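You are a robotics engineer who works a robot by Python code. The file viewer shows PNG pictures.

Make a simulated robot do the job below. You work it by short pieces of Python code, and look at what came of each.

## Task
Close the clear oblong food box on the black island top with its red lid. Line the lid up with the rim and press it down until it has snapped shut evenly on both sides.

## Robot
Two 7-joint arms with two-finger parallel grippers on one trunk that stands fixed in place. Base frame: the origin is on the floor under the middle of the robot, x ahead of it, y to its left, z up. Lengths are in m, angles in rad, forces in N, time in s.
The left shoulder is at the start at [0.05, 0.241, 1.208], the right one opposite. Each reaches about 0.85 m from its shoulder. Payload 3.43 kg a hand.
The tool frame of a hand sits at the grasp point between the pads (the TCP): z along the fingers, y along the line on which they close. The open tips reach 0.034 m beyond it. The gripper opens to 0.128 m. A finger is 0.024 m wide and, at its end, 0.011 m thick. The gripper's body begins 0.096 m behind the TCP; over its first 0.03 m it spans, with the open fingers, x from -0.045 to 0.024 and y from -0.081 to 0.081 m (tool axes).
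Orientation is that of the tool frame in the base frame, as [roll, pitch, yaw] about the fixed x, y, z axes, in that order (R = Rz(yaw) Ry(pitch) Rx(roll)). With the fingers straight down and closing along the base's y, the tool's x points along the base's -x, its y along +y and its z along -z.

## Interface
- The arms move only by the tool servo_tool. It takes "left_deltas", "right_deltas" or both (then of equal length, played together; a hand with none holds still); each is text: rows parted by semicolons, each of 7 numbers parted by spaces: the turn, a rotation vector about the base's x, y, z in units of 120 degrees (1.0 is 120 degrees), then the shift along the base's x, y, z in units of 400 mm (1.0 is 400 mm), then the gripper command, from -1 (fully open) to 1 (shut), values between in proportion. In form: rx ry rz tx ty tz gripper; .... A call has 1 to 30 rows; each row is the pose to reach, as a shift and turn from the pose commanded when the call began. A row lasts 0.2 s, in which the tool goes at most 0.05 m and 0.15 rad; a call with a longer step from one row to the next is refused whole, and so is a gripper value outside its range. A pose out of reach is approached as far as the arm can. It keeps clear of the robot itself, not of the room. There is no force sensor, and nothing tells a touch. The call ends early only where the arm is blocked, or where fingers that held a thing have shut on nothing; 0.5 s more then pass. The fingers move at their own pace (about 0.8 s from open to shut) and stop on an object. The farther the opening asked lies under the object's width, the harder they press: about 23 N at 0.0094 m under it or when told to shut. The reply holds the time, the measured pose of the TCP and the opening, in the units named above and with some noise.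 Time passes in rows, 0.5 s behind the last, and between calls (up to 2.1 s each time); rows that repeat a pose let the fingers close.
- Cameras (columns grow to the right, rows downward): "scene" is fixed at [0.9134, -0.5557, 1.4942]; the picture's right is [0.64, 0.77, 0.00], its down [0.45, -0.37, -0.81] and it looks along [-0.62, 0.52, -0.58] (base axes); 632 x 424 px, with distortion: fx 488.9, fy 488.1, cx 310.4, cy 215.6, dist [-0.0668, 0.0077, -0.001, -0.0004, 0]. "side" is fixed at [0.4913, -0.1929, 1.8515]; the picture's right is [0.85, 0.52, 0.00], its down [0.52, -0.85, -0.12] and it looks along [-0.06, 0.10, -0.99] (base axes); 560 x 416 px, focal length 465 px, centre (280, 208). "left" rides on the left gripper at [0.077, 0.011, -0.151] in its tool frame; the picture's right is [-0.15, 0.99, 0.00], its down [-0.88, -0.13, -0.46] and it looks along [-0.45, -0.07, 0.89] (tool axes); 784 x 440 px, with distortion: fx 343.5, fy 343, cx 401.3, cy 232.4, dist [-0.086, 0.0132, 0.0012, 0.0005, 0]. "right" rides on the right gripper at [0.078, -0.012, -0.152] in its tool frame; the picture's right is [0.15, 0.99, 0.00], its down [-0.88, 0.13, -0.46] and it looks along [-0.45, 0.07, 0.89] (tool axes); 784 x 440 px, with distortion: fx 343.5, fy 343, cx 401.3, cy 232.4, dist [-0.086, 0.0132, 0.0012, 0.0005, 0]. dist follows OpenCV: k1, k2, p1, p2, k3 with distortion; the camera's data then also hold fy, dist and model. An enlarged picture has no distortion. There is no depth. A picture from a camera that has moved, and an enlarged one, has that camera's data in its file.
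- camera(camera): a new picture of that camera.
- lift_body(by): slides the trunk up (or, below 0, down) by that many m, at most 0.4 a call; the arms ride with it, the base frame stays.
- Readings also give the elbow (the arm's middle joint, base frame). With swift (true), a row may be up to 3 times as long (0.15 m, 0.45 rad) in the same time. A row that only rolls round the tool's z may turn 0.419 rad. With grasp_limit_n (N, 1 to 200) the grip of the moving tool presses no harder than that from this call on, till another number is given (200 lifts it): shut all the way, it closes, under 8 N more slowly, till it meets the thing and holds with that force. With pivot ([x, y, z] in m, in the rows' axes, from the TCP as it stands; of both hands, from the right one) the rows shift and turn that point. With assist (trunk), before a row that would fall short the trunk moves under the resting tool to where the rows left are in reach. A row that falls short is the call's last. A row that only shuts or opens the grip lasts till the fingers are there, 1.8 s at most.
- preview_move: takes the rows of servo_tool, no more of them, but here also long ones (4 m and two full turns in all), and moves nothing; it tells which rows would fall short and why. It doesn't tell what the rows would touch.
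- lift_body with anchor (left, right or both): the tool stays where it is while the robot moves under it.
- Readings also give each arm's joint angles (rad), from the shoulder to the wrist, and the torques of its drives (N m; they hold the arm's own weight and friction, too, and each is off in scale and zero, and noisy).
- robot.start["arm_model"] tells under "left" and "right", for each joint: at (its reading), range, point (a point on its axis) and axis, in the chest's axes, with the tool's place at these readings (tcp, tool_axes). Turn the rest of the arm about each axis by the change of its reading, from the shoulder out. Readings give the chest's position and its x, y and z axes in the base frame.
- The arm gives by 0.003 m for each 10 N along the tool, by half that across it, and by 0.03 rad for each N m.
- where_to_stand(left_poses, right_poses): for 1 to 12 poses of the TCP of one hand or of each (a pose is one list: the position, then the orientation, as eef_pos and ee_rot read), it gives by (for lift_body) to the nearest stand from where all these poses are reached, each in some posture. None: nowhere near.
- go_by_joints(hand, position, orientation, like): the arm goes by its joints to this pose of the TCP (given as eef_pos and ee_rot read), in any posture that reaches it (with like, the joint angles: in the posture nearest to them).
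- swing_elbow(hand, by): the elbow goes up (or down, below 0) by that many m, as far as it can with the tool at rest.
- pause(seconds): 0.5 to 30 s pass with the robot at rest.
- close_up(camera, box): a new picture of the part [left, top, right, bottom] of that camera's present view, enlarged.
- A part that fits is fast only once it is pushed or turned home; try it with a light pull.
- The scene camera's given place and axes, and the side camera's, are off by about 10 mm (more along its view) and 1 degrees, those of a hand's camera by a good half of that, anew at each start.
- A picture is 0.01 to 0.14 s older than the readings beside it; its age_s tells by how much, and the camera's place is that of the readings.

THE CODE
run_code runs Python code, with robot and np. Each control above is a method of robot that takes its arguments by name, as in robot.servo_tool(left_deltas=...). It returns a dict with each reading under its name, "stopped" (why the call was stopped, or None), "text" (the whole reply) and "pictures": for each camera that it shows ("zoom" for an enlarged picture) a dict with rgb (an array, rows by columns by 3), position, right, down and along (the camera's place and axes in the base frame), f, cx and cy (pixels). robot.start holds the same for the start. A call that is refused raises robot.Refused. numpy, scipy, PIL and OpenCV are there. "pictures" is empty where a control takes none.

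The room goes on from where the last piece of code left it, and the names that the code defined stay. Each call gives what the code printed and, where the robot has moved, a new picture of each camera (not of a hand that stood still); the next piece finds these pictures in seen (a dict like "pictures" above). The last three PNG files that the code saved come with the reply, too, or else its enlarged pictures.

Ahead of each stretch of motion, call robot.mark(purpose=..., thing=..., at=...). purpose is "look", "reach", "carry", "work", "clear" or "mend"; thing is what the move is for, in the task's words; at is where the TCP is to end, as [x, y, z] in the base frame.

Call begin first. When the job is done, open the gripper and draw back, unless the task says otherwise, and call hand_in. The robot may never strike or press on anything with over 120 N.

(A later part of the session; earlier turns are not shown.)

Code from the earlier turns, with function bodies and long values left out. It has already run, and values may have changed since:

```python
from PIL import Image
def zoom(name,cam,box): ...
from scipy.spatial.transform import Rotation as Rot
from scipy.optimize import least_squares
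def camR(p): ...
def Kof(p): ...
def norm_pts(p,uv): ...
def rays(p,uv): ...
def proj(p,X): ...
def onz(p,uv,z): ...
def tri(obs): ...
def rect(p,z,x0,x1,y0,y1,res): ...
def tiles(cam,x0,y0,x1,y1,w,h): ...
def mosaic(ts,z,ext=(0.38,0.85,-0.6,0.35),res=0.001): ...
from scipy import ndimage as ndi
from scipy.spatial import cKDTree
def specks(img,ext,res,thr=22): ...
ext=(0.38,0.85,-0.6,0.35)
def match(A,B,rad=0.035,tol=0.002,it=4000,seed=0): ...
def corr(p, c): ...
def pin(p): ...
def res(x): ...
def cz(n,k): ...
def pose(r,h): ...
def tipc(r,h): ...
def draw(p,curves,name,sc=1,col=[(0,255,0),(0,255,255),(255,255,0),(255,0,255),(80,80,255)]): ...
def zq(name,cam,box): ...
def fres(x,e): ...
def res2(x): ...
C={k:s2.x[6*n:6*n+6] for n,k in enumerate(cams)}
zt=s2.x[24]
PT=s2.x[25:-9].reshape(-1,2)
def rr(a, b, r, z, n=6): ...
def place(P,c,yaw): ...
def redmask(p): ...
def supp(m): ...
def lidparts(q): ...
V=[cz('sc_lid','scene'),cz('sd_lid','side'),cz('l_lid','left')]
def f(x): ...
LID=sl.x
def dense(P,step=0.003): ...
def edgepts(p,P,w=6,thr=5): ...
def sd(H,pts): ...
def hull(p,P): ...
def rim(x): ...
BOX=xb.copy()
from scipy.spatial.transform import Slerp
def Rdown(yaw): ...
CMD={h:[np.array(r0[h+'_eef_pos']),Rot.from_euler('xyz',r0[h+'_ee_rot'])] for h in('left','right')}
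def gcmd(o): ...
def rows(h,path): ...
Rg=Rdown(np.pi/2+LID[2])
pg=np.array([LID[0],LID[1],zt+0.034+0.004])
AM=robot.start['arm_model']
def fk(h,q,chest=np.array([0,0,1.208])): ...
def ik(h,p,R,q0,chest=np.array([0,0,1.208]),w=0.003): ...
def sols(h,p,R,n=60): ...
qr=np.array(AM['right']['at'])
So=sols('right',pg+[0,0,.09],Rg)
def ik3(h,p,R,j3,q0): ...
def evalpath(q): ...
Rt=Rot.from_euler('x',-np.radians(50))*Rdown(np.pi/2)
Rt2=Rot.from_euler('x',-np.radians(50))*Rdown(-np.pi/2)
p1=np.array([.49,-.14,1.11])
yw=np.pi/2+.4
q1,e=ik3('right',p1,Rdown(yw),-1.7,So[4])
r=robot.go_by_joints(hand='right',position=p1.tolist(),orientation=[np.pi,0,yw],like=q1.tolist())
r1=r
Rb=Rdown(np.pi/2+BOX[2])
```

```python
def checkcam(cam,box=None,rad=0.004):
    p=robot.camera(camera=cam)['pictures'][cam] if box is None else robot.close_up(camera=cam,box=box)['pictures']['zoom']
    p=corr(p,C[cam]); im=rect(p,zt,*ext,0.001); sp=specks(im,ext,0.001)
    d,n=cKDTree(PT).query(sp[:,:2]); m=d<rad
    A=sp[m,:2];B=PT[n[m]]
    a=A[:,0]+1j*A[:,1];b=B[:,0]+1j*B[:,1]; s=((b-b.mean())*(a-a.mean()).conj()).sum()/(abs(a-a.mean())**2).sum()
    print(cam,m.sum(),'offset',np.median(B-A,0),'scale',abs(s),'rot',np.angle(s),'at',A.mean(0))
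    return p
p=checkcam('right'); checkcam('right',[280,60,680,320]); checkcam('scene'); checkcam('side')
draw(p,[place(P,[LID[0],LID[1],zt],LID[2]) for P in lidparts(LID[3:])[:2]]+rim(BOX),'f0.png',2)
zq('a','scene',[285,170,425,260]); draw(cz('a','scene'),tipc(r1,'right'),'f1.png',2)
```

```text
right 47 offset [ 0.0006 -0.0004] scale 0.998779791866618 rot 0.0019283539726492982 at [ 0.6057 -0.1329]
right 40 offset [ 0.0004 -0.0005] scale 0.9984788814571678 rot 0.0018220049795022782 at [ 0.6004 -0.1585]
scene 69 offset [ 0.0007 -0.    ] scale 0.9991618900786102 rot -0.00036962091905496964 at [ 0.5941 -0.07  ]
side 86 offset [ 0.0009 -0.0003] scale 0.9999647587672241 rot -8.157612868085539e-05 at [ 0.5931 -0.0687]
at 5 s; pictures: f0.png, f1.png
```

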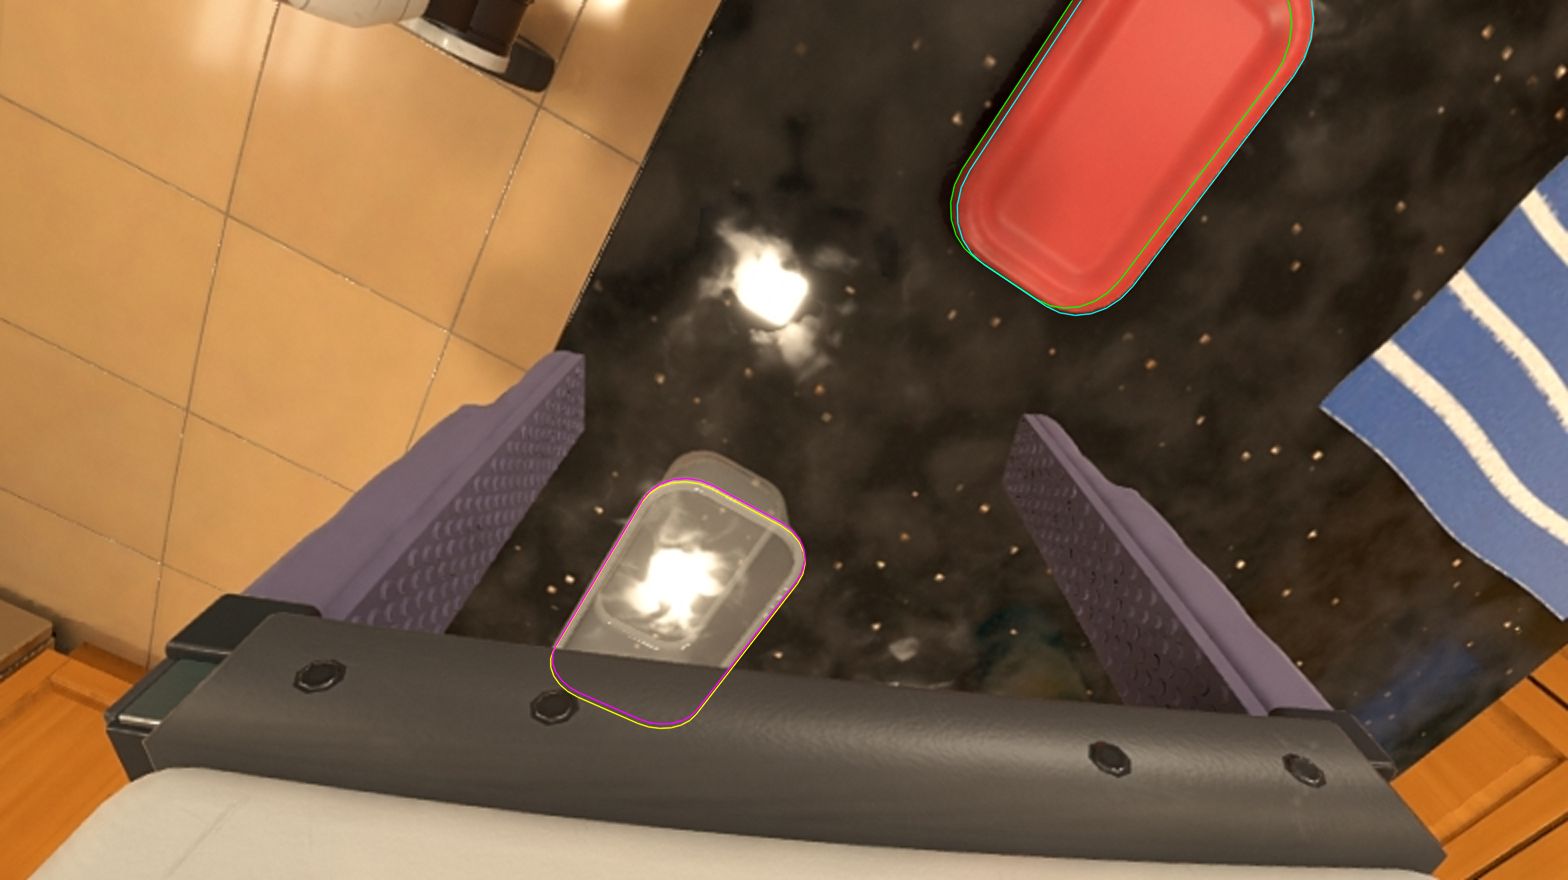

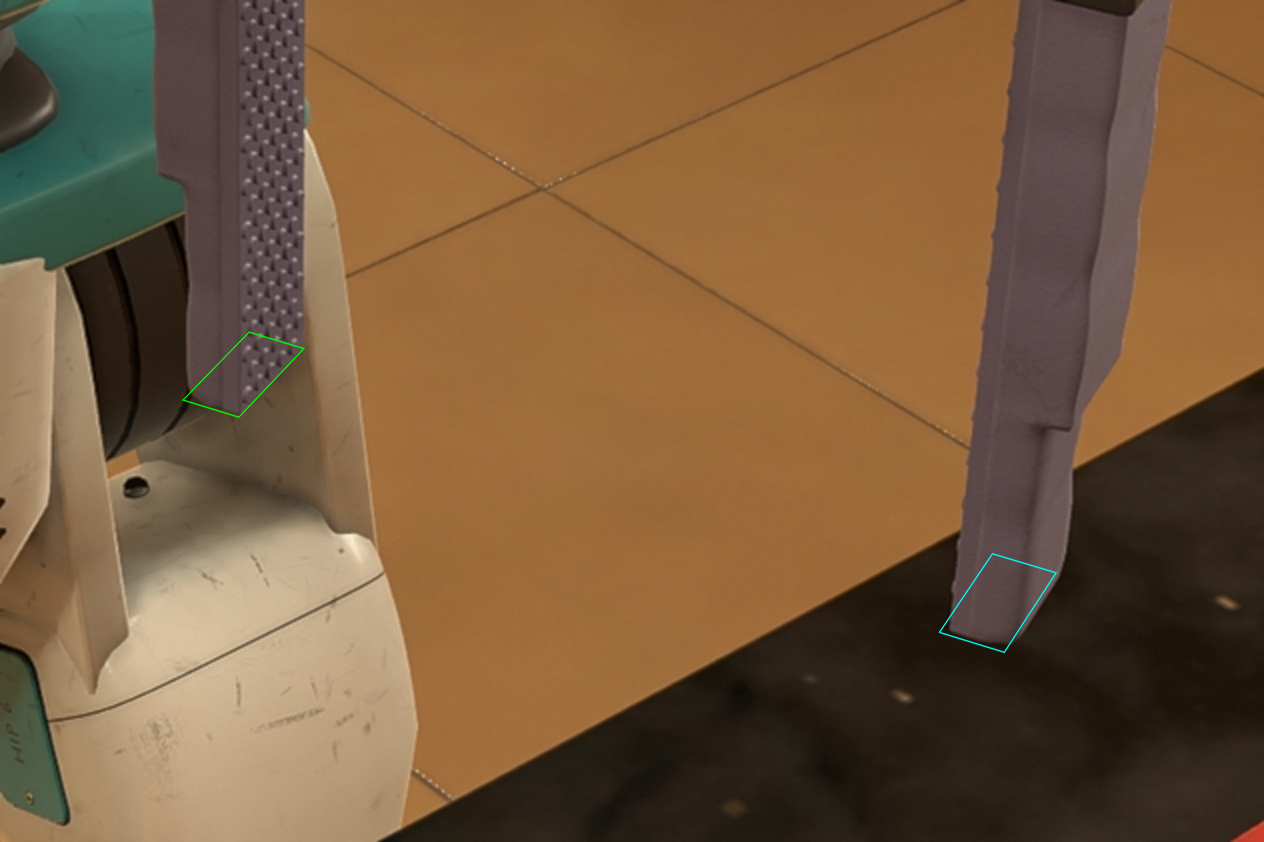

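```python
from math import comb
def bez(P,u):
    n=len(P)-1; return sum(comb(n,i)*u**i*(1-u)**(n-i)*np.array(P[i],float) for i in range(n+1))
def curve(h,ctrl,R1,g,n,rot_end=0.8,g0=None,rot_start=0.0):
    p0,R0=CMD[h]; P=[p0]+list(ctrl); us=np.linspace(0,1,400); Q=np.array([bez(P,u) for u in us])
    L=np.r_[0,np.cumsum(np.linalg.norm(np.diff(Q,axis=0),axis=1))]; sl=Slerp([0,1],Rot.concatenate([R0,R1])); out=[]
    for k in range(1,n+1):
        t=k/n; s=0.25*t+0.75*(3*t*t-2*t**3); u=np.interp(s*L[-1],L,us); w=np.clip((t-rot_start)/(rot_end-rot_start),0,1); w=0.4*w+0.6*(3*w*w-2*w**3)
        out.append((bez(P,u),sl(min(w,1)),g if g0 is None else g0+(g-g0)*w))
    return out
def go(h,path,**kw):
    r=robot.servo_tool(**{h+'_deltas':rows(h,path)},**kw)
    CMD[h]=[np.array(path[-1][0]),path[-1][1]]
    print('stopped',r['stopped'],'t',r['time_s'],'cmd',CMD[h][0],'pos',r[h+'_eef_pos'],'rot',r[h+'_ee_rot'],'open',r[h+'_opening'],'\n q',r[h+'_joint angles'],'tau',r[h+'_joint torques'],'elbow',r[h+'_elbow'],'chest',r['chest position'])
    if r['stopped']: print(r['text'])
    return r
path=curve('right',[pg+[0,0,.11],pg+[0,0,.085],pg],Rg,-1,12,rot_end=.65)
for p,R,g in path: print(p)
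r2=go('right',path)
p=checkcam('right')
draw(p,[place(P,[LID[0],LID[1],zt],LID[2]) for P in lidparts(LID[3:])[:2]],'f0.png',1)
zq('a','scene',[380,225,510,330]); draw(cz('a','scene'),tipc(r2,'right'),'f1.png',1)
```

```text
[ 0.4942 -0.1321  1.1075]
[ 0.5014 -0.1184  1.103 ]
[ 0.5111 -0.1001  1.0967]
[ 0.5225 -0.0786  1.0886]
[ 0.5349 -0.0552  1.0785]
[ 0.5474 -0.0315  1.0655]
[ 0.5586 -0.0104  1.0479]
[0.566  0.0036 1.0246]
[0.5689 0.009  0.9997]
[0.5695 0.0102 0.9782]
[0.5696 0.0104 0.9621]
[0.5696 0.0104 0.9528]
stopped None t 7.4 cmd [0.5696 0.0104 0.9528] pos [0.5703, 0.0102, 0.9518] rot [3.141, -0.003, 1.574] open 0.1281 
 q [1.635, -0.068, -1.815, 0.801, -1.347, 1.436, -0.726] tau [16.06, 0.4, 3.99, -2.17, -0.01, 0.03, 0.15] elbow [0.357, -0.1991, 1.2234] chest [0.0006, -0.0005, 1.2079]
right 16 offset [-0.0011 -0.0001] scale 0.9958457225369434 rot 0.0013189327172290772 at [0.6292 0.0364]
at 7 s; pictures: scene, right, side, f0.png, f1.png
```

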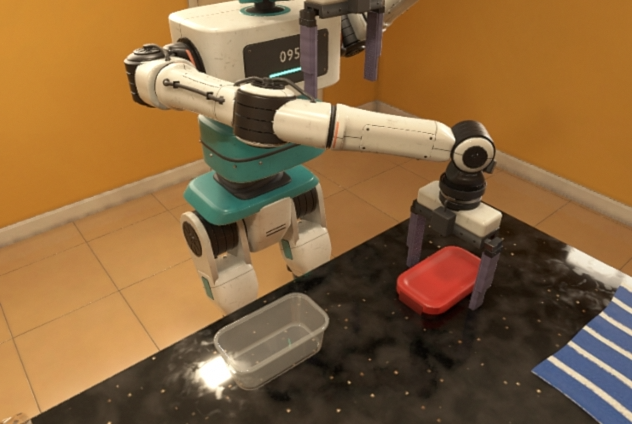

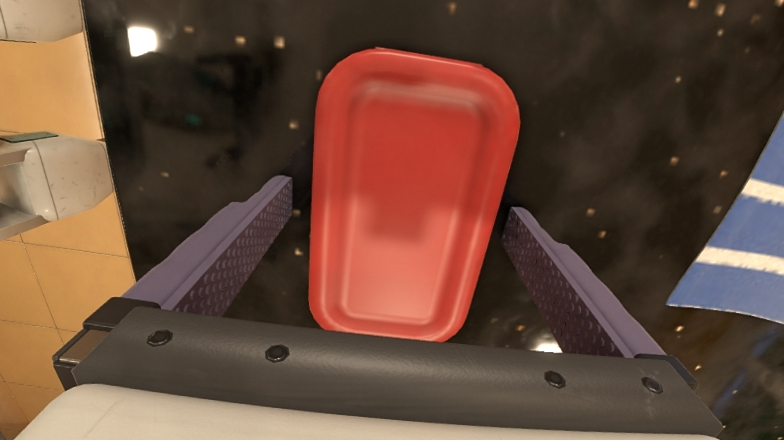

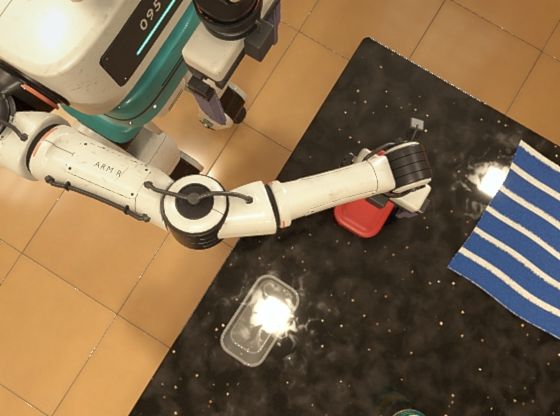

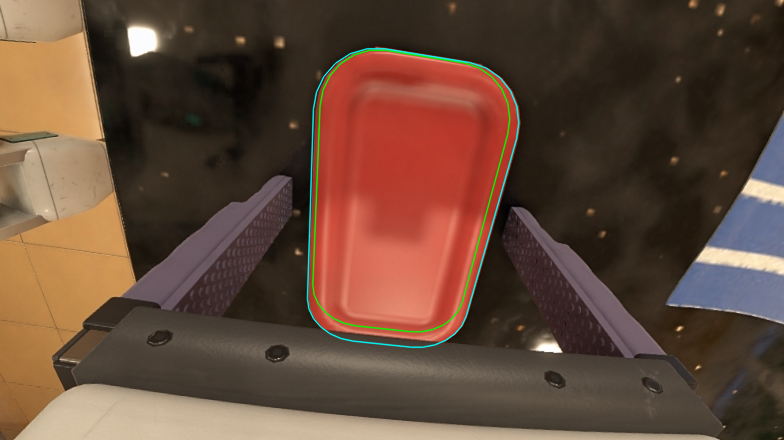

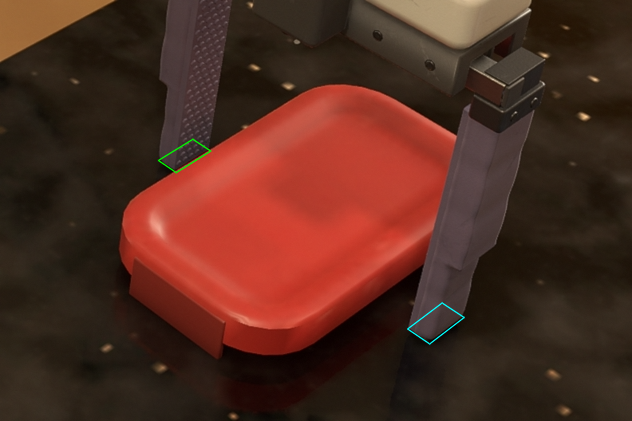

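```python
r3=go('right',[(pg,Rg,1)])
```

```text
stopped None t 8.6 cmd [0.5696 0.0104 0.9528] pos [0.5704, 0.01, 0.9517] rot [3.141, -0.003, 1.574] open 0.097 
 q [1.635, -0.068, -1.815, 0.803, -1.349, 1.435, -0.726] tau [16.11, -0.19, 4.39, -2.16, 0.08, 0.05, 0.08] elbow [0.357, -0.1991, 1.2234] chest [0.0005, -0.0005, 1.2079]
at 9 s; pictures: scene, right, side
```

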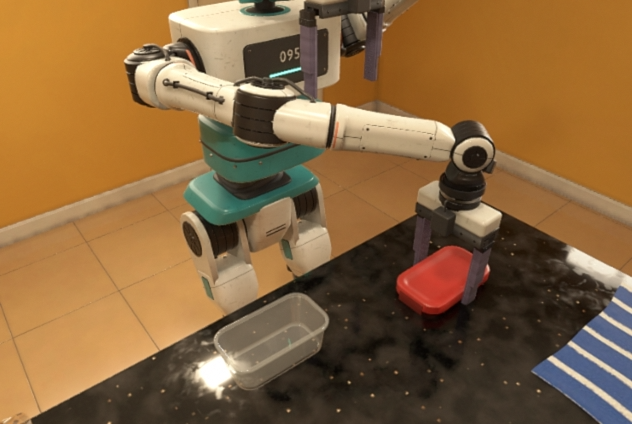

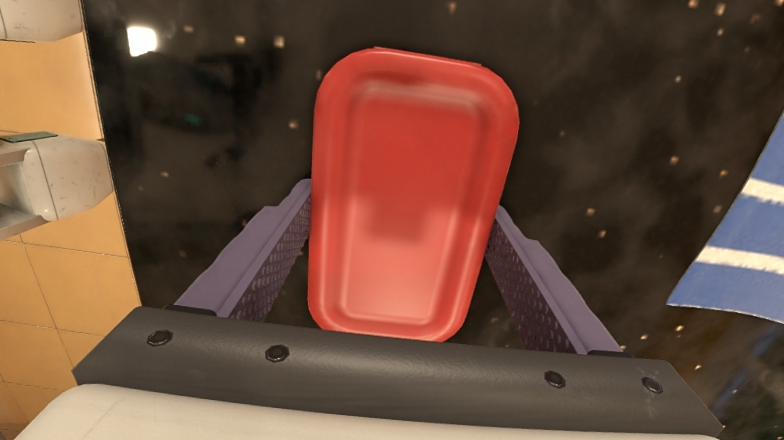

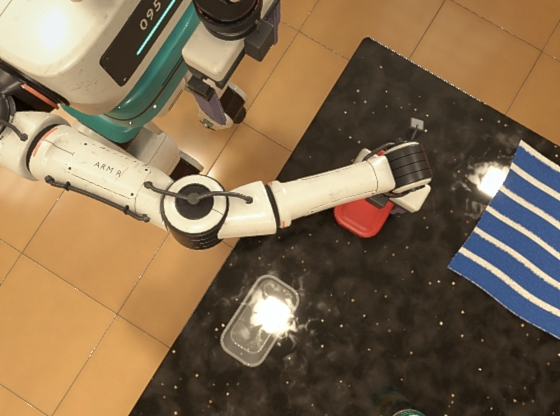

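```python
held0=robot.camera(camera='right')['pictures']['right']
ph=np.array([BOX[0],BOX[1],1.020])
path=curve('right',[pg+[0,0,.12],ph+[0.004,0.02,.06],ph],Rb,1,15,rot_end=.8,rot_start=.15)
for p,R,g in path: print(p)
assert all(p[2]>1.03 for p,R,g in path if -0.28<p[1]<-0.12)
robot.mark(purpose='carry',thing='red lid',at=[float(BOX[0]),float(BOX[1]),0.995])
r4=go('right',path)
zq('a','scene',[195,255,350,400]); zq('b','left',[165,215,335,345]); zq('c','side',[200,260,320,385])
for n,k in zip('abc',['scene','left','side']): draw(cz(n,k),rim(BOX),f'f{n}.png',2)
```

```text
[0.5695 0.0097 0.9627]
[0.5687 0.0053 0.9787]
[ 0.5665 -0.0063  0.9975]
[ 0.5629 -0.0258  1.0153]
[ 0.5581 -0.0518  1.0302]
[ 0.5524 -0.0821  1.0416]
[ 0.5463 -0.115   1.0497]
[ 0.5399 -0.149   1.0547]
[ 0.5336 -0.1828  1.0567]
[ 0.5276 -0.2152  1.056 ]
[ 0.522  -0.2448  1.0527]
[ 0.5172 -0.2705  1.0468]
[ 0.5134 -0.2907  1.0385]
[ 0.5109 -0.3037  1.0285]
[ 0.51   -0.3088  1.02  ]
stopped None t 12.0 cmd [ 0.51   -0.3088  1.02  ] pos [0.5107, -0.3094, 1.0208] rot [-3.137, -0.004, 1.55] open 0.097 
 q [1.869, 0.878, -1.852, 1.524, -1.374, 1.532, -0.934] tau [12.78, -2.9, 6.11, -2.89, 0.06, 0.13, 0.1] elbow [0.2542, -0.4663, 1.2624] chest [0.0011, 0.0001, 1.2069]
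at 12 s; pictures: scene, right, side, fa.png, fb.png, fc.png
```

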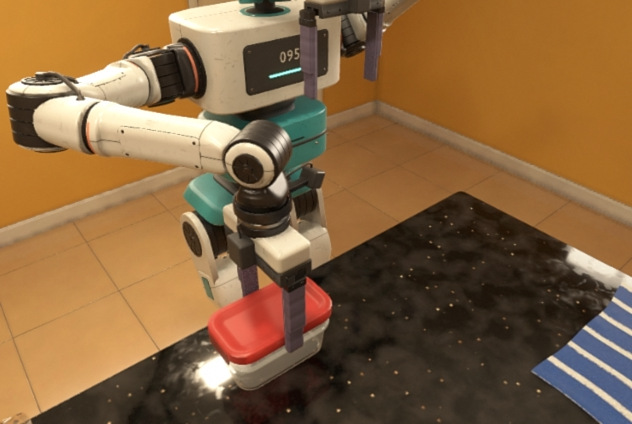

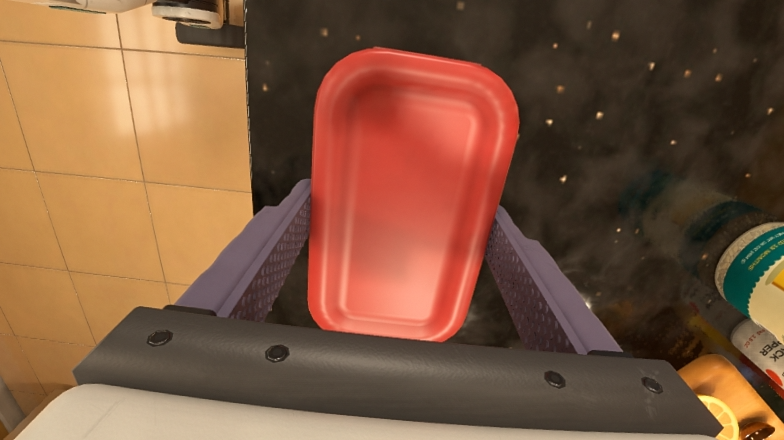

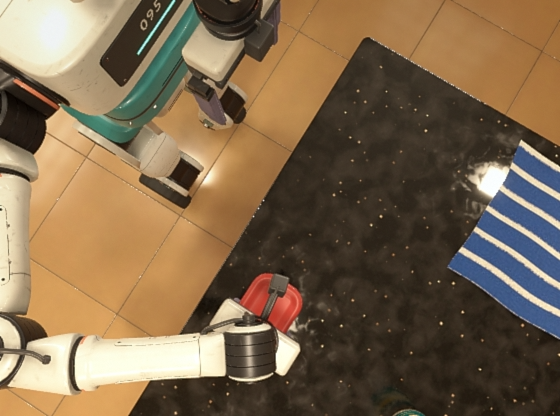

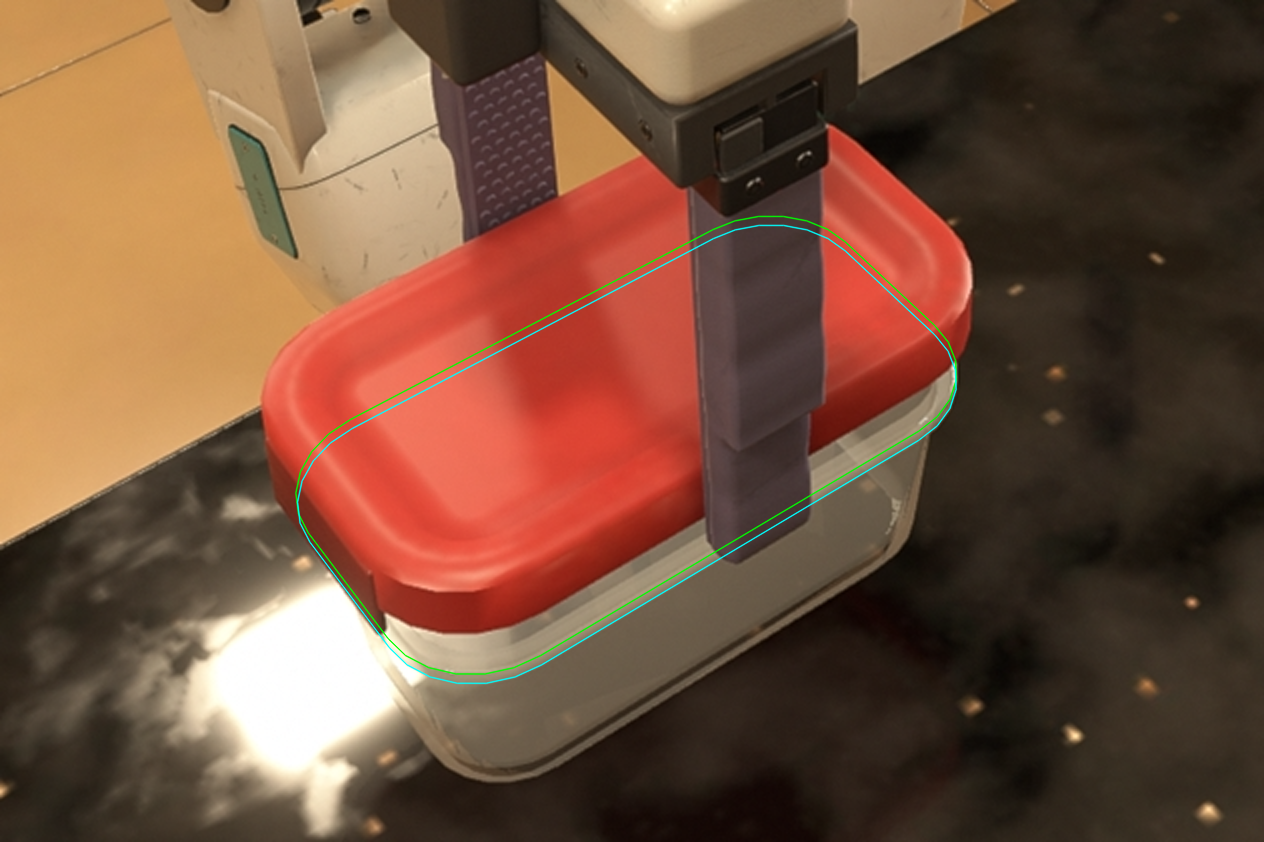

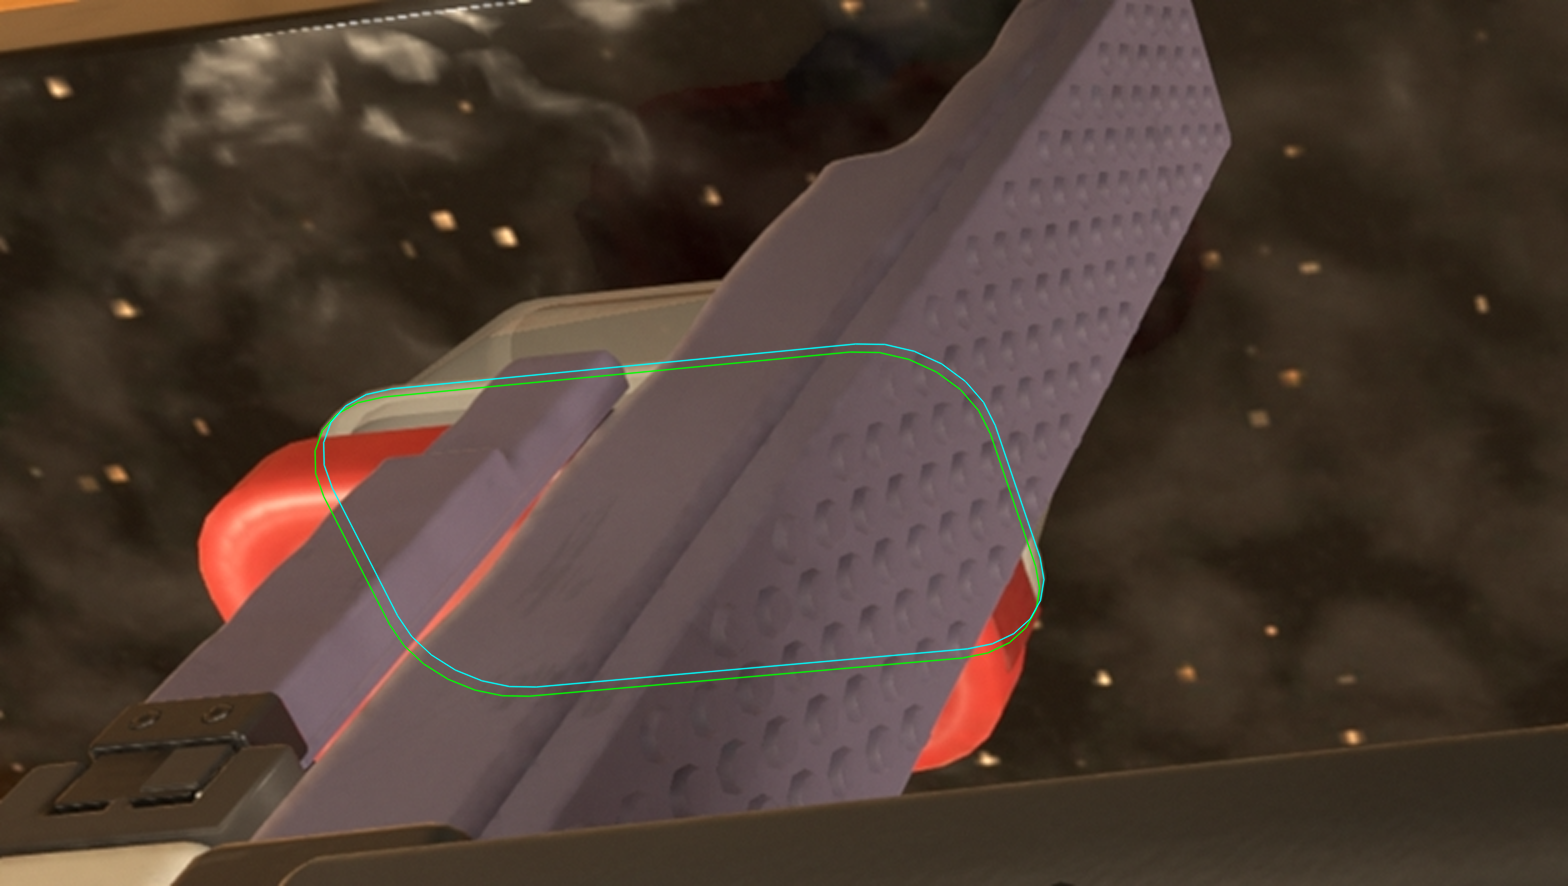

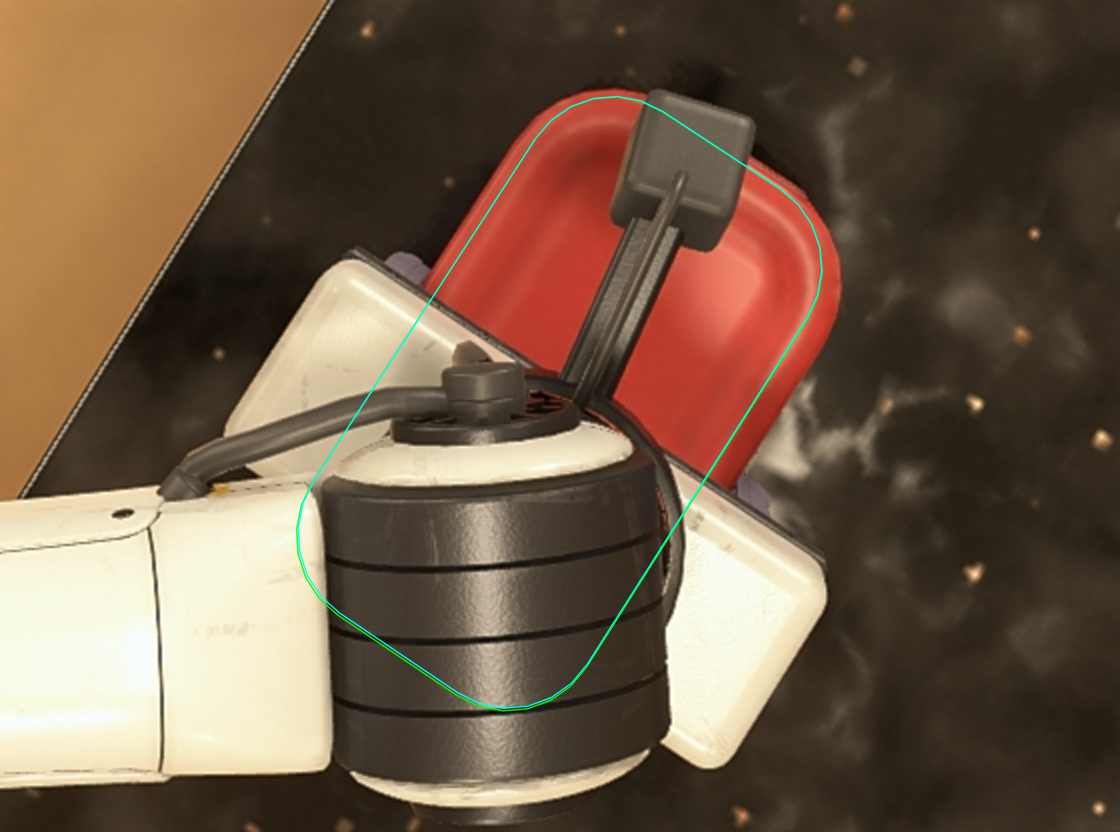

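```python
LP=lidparts(LID[3:]); LPTS=np.vstack(LP[:2])
def place6(P,x): return P@Rot.from_euler('xyz',x[3:6]).as_matrix().T+x[:3]
def rededge(p,P,w):
    H=hull(p,P); pts=dense(H,4); im=p['rgb'].astype(float); g=ndi.gaussian_filter(im[...,0]-2*im[...,1]+im[...,2],0.7)
    tg=np.roll(pts,-1,0)-np.roll(pts,1,0); tg/=np.linalg.norm(tg,axis=1)[:,None]; nr=np.c_[tg[:,1],-tg[:,0]]
    if ((pts-pts.mean(0))*nr).sum()<0: nr=-nr
    ts=np.arange(-w,w+.01,.25); out=[]
    for q,n in zip(pts,nr):
        l=q+ts[:,None]*n; v=ndi.map_coordinates(g,[l[:,1],l[:,0]],order=1); d=-np.gradient(v)*4; k=np.argmax(d)
        if d[k]>12 and v[0]>45 and v[-1]<25: out.append(l[k])
    return np.array(out).reshape(-1,2)
def fitlid(V,x):
    x=np.array(x,float)
    for w in (12,8,5,4):
        E=[rededge(p,place6(LPTS,x),w) for p in V]
        s=least_squares(lambda x:np.concatenate([sd(hull(p,place6(LPTS,x)),e) for p,e in zip(V,E) if len(e)]),x,x_scale=[.01]*3+[.1]*3,loss='cauchy',f_scale=.7); x=s.x
    print('lid',x,'rel box mm',(x[:3]-[BOX[0],BOX[1],zt])*1000,'dyaw',round(x[5]-BOX[2],4),[len(e) for e in E],round(np.median(abs(s.fun)),2))
    return x
print('on table:'); fitlid(V,[LID[0],LID[1],zt,0,0,0])
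def views():
    zq('a','scene',[195,255,350,400]); zq('b','left',[165,215,335,345]); zq('c','side',[200,260,320,385])
    return [cz('a','scene'),cz('b','left'),cz('c','side')]
for _ in range(2):
    VV=views(); xl=fitlid(VV,[BOX[0],BOX[1],.983,0,0,BOX[2]])
fitlid([VV[0],VV[2]],xl)
checkcam('right')
draw(VV[0],[place6(P,xl) for P in LP[:2]],'fa.png',2)
```

```text
on table:
lid [ 0.5696  0.0105  0.9144 -0.0003 -0.0014  0.0009] rel box mm [ 59.6609 319.2373  -0.397 ] dyaw 0.0257 [194, 213, 247] 0.5
lid [ 0.5105 -0.3097  0.9845 -0.004  -0.0064 -0.019 ] rel box mm [ 0.5422 -0.937  69.6974] dyaw 0.0058 [163, 67, 83] 0.27
lid [ 0.5105 -0.3097  0.9844 -0.0042 -0.0061 -0.019 ] rel box mm [ 0.5425 -0.9182 69.681 ] dyaw 0.0058 [163, 67, 83] 0.27
lid [ 0.5107 -0.3098  0.9847 -0.0052 -0.0075 -0.0186] rel box mm [ 0.7156 -1.0148 69.8928] dyaw 0.0062 [163, 82] 0.25
right 15 offset [-0.0012 -0.0003] scale 0.9969035848979566 rot 0.0012633268813900674 at [ 0.5997 -0.2348]
at 12 s; pictures: fa.png
```

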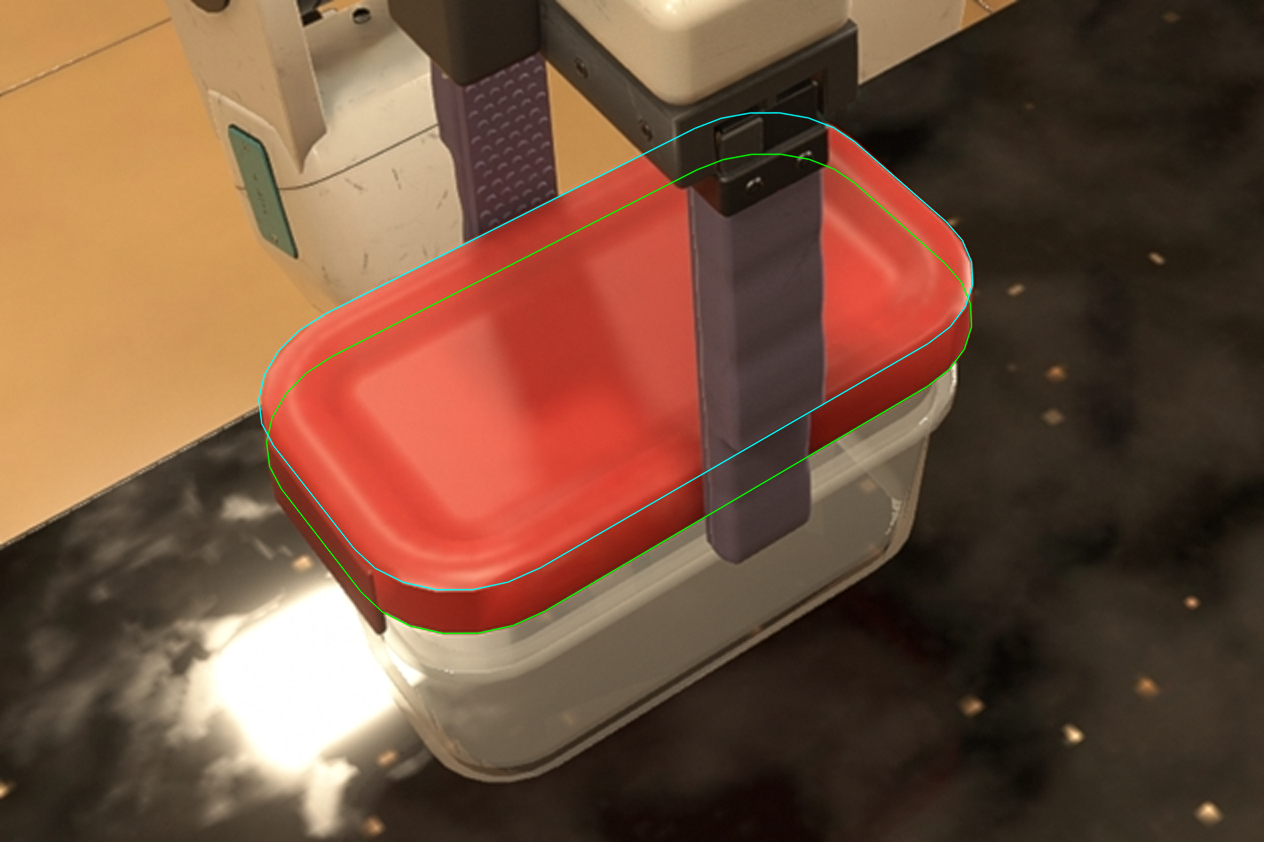

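```python
def jac(q):
    t,R,_=fk('right',q); J=np.zeros((6,7))
    for i in range(7):
        d=np.zeros(7);d[i]=1e-5; t2,R2,_=fk('right',q+d); J[:3,i]=(t2-t)/1e-5; J[3:,i]=Rot.from_matrix(R2@R.T).as_rotvec()/1e-5
    return J
def force(r,ref):
    J=jac(np.array(r['right_joint angles'])); dt=np.array(r['right_joint torques'])-np.array(ref['right_joint torques'])
    return np.linalg.lstsq(J[:3].T,dt,rcond=None)[0]
Rs=Rot.from_rotvec([.004,.005,-.005])*Rb
ps=ph+[-.0005,.0008,-.029]
path=curve('right',[ps+[0,0,.024],ps+[0,0,.018],ps],Rs,1,6,rot_end=.45)
r5=go('right',path); print('F',force(r5,r4))
VV=views(); xl=fitlid(VV,[BOX[0],BOX[1],r5['right_eef_pos'][2]-.0364,0,0,BOX[2]])
draw(VV[0],[place6(P,xl) for P in LP[:2]],'fa.png',2)
```

```text
stopped None t 13.6 cmd [ 0.5095 -0.308   0.991 ] pos [0.5099, -0.3077, 0.9929] rot [3.138, -0.003, 1.54] open 0.097 
 q [1.82, 0.885, -1.864, 1.543, -1.408, 1.473, -0.911] tau [11.05, -2.1, 5.31, -2.01, 0.11, -0.01, 0.04] elbow [0.257, -0.4705, 1.2524] chest [0.0006, 0.0004, 1.207]
F [-1.5882 -0.1915 -2.6482]
lid [ 0.5098 -0.3087  0.9569 -0.0027 -0.0095 -0.0327] rel box mm [-0.1436  0.0164 42.1405] dyaw -0.0079 [164, 64, 81] 0.27
at 14 s; pictures: scene, right, side, fa.png
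```

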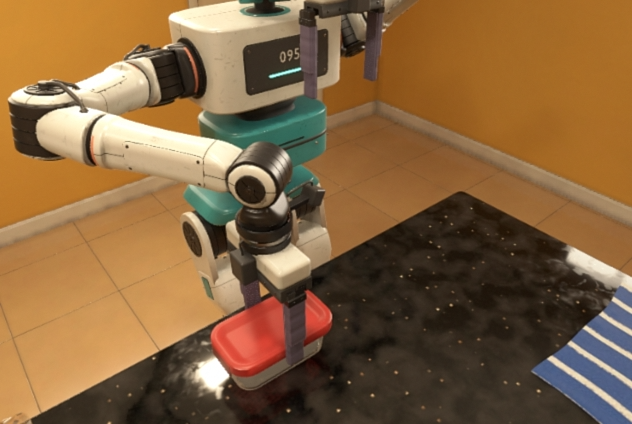

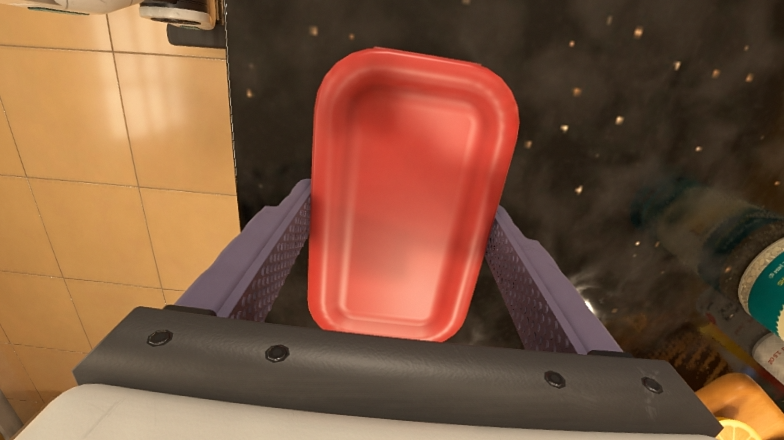

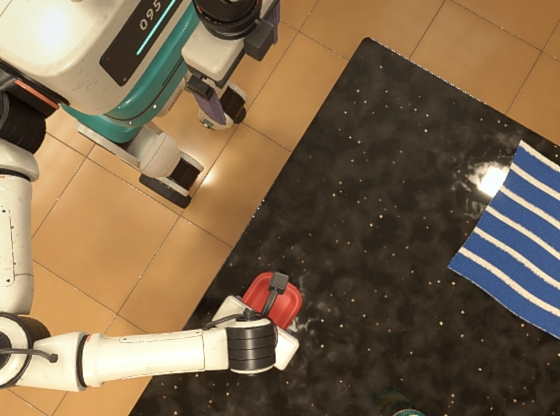

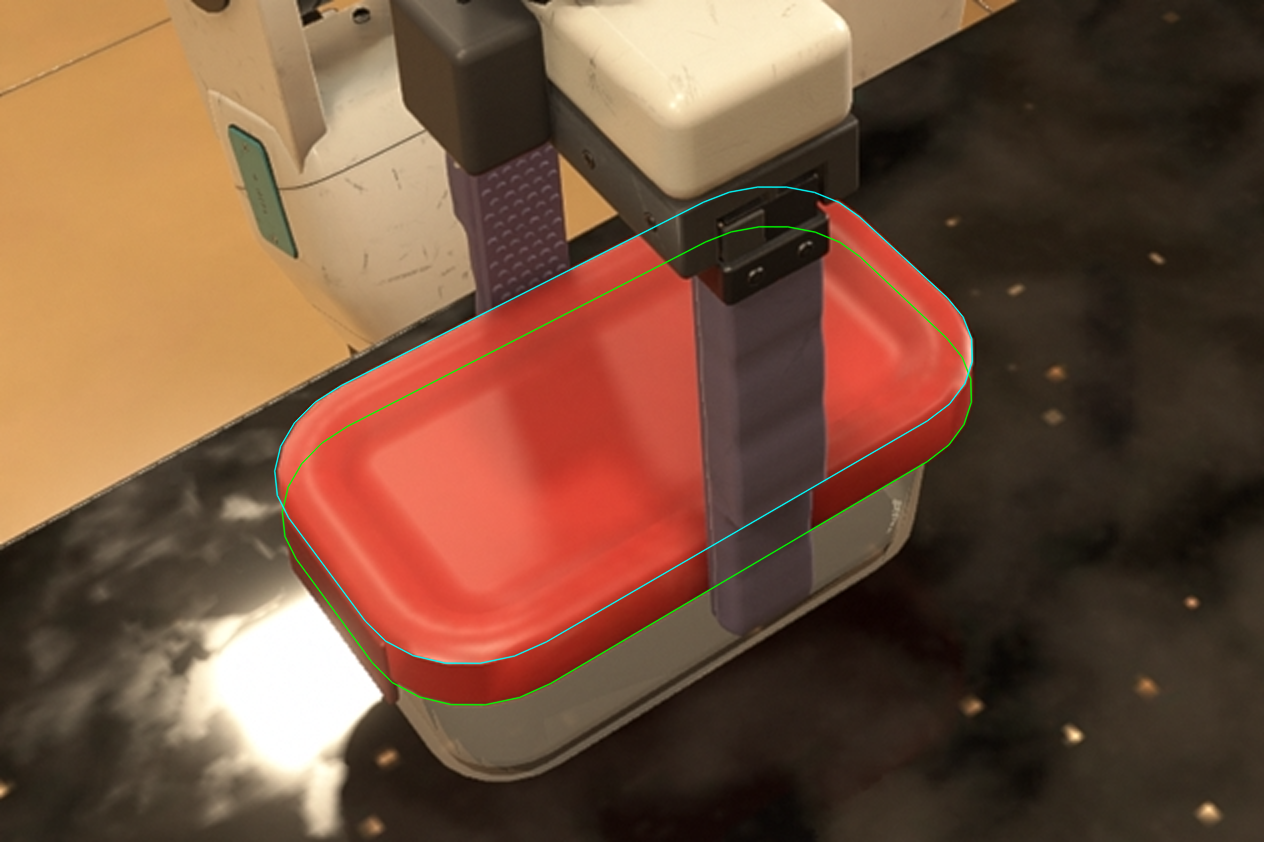

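```python
pp=ps+[0,0,-.013]
Rp=Rot.from_rotvec([0,0,.003])*Rs
robot.mark(purpose='work',thing='red lid',at=[float(v) for v in pp])
path=curve('right',[pp],Rp,1,5); path.append(path[-1])
r6=go('right',path); print('F',force(r6,r4))
VV=views(); xl=fitlid(VV,[BOX[0],BOX[1],zt+.039,0,0,BOX[2]])
print('tcp above lid base',r6['right_eef_pos'][2]-xl[2])
draw(VV[0],[place6(P,xl) for P in LP[:2]],'fa.png',2)
```

```text
stopped None t 14.8 cmd [ 0.5095 -0.308   0.978 ] pos [0.5093, -0.3082, 0.9914] rot [3.133, -0.003, 1.539] open 0.0973 
 q [1.833, 0.881, -1.894, 1.543, -1.401, 1.45, -0.913] tau [2.07, -2.96, 0.1, -0.06, 0.61, -0.65, 0.06] elbow [0.2562, -0.4683, 1.2584] chest [-0.0014, 0.0004, 1.2071]
F [ -1.1072   3.2569 -22.1861]
lid [ 0.5092 -0.3085  0.9548  0.0143 -0.011  -0.0494] rel box mm [-0.7672  0.2398 40.0445] dyaw -0.0245 [165, 54, 81] 0.48
tcp above lid base 0.03658925658679579
at 15 s; pictures: scene, side, fa.png
```

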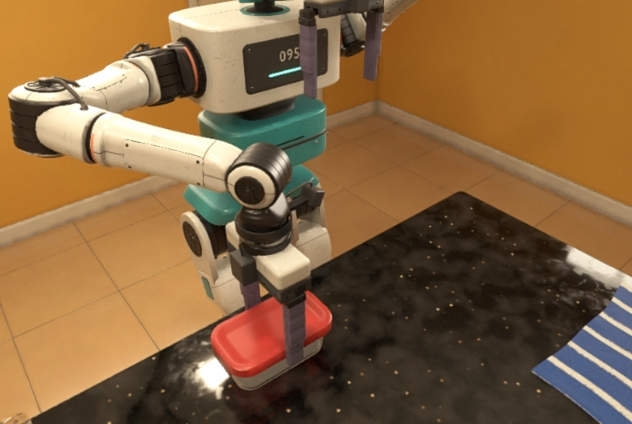

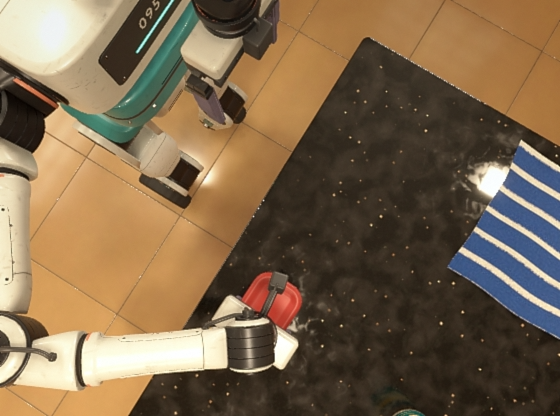

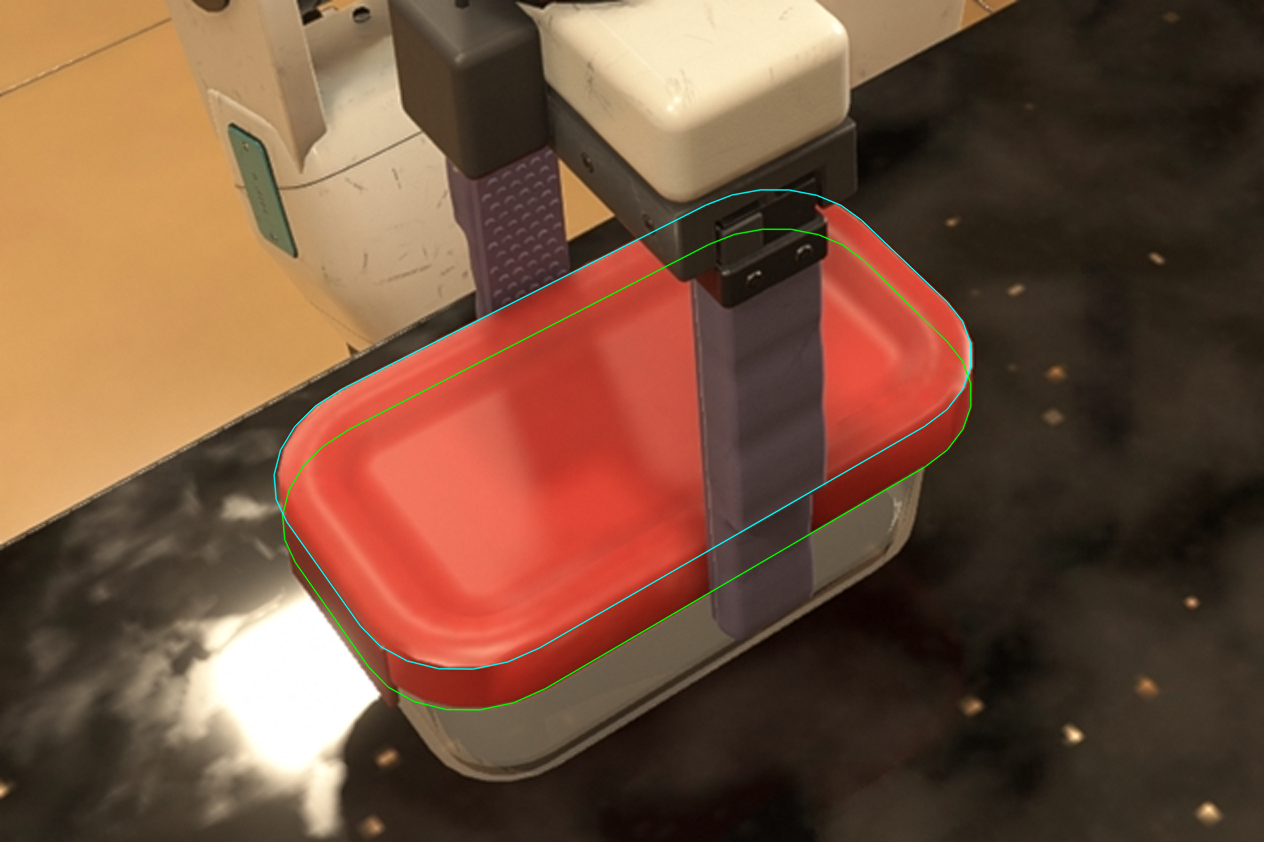

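```python
def state(r=None):
    VV=views(); x=fitlid([VV[0],VV[2]],[BOX[0],BOX[1],zt+.039,0,0,BOX[2]])
    return VV,x
VV,xl=state()
def slip():
    p=robot.camera(camera='right')['pictures']['right']
    a=redmask(held0);b=redmask(p)
    print('area ratio',b.sum()/a.sum(),'approx slip mm',(np.sqrt(b.sum()/a.sum())-1)*165,'centroid',np.array(ndi.center_of_mass(b))-ndi.center_of_mass(a))
slip()
print(r6['text'])
Image.fromarray(zq('d','scene',[205,335,285,395])['rgb']).save('fa.png')
Image.fromarray(zq('e','left',[170,245,250,320])['rgb']).save('fb.png')
```

```text
lid [ 0.51   -0.3087  0.9558 -0.006  -0.0125 -0.0294] rel box mm [ 0.0648  0.0857 41.0704] dyaw -0.0046 [162, 81] 0.25
area ratio 1.0027514342582835 approx slip mm 0.22683740143961906 centroid [ 0.2298 -0.0778]
time_s: 14.8
left_eef_pos: [0.3041, -0.0024, 1.2359]
left_ee_rot: [-3.14, 0.002, 3.141]
left_opening: 0.1282
left_joint angles: [2.227, 0.215, -1.405, 1.662, -0.888, 1.777, -1.564]
left_joint torques: [9.65, 2.21, 4.5, -4.07, -0.04, 0.08, 0.06]
left_elbow: [0.2925, 0.2888, 1.3991]
right_eef_pos: [0.5093, -0.3082, 0.9914]
right_ee_rot: [3.133, -0.003, 1.539]
right_opening: 0.0973
right_joint angles: [1.833, 0.881, -1.894, 1.543, -1.401, 1.45, -0.913]
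right_joint torques: [2.07, -2.96, 0.1, -0.06, 0.61, -0.65, 0.06]
right_elbow: [0.2562, -0.4683, 1.2584]
right joints allow a turn about the tool's z of: [4.014, -2.094]
trunk travel left (down, up): [-0.379, 0.022]
chest position: [-0.0014, 0.0004, 1.2071]
chest axes: [[1.0, 0.0, 0.002], [0.0, 1.0, -0.0008], [-0.002, 0.0008, 1.0]]
at 15 s; pictures: fa.png, fb.png
```

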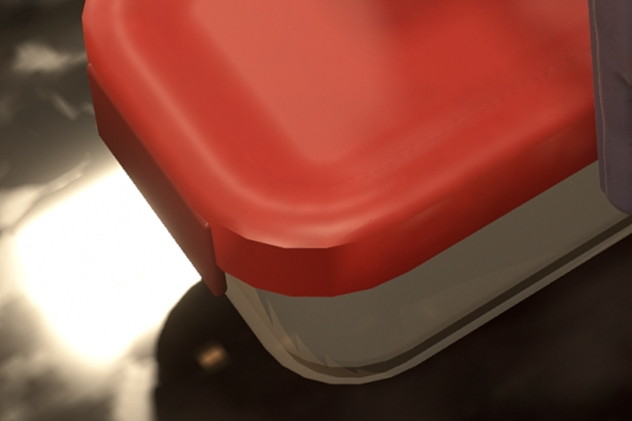

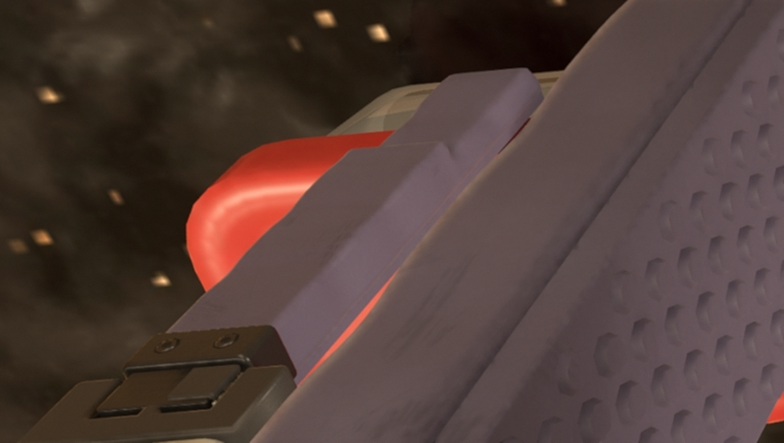

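```python
pp2=pp+[0,0,-.010]
path=curve('right',[pp2],Rot.from_rotvec([0,.008,0])*Rp,1,4)
r7=go('right',path); print('F',force(r7,r4))
VV,xl=state(); slip()
draw(VV[0],[place6(P,xl) for P in LP[:2]],'fa.png',2)
Image.fromarray(zq('d2','scene',[205,335,285,395])['rgb']).save('fb.png')
```

```text
stopped None t 15.9 cmd [ 0.5095 -0.308   0.968 ] pos [0.5101, -0.3074, 0.9813] rot [3.136, -0.005, 1.541] open 0.0974 
 q [1.812, 0.878, -1.897, 1.538, -1.407, 1.433, -0.916] tau [2.09, -2.38, -0.75, -1.13, -0.09, -0.34, -0.07] elbow [0.2577, -0.4663, 1.2528] chest [-0.0015, 0.0007, 1.207]
F [  0.1239   0.6799 -23.0609]
lid [ 0.51   -0.3084  0.9559 -0.007  -0.0136 -0.0263] rel box mm [-0.0153  0.3108 41.1137] dyaw -0.0014 [153, 79] 0.25
area ratio 1.0657417164266478 approx slip mm 5.337365923380099 centroid [2.1103 0.9717]
at 16 s; pictures: scene, right, side, fa.png, fb.png
```

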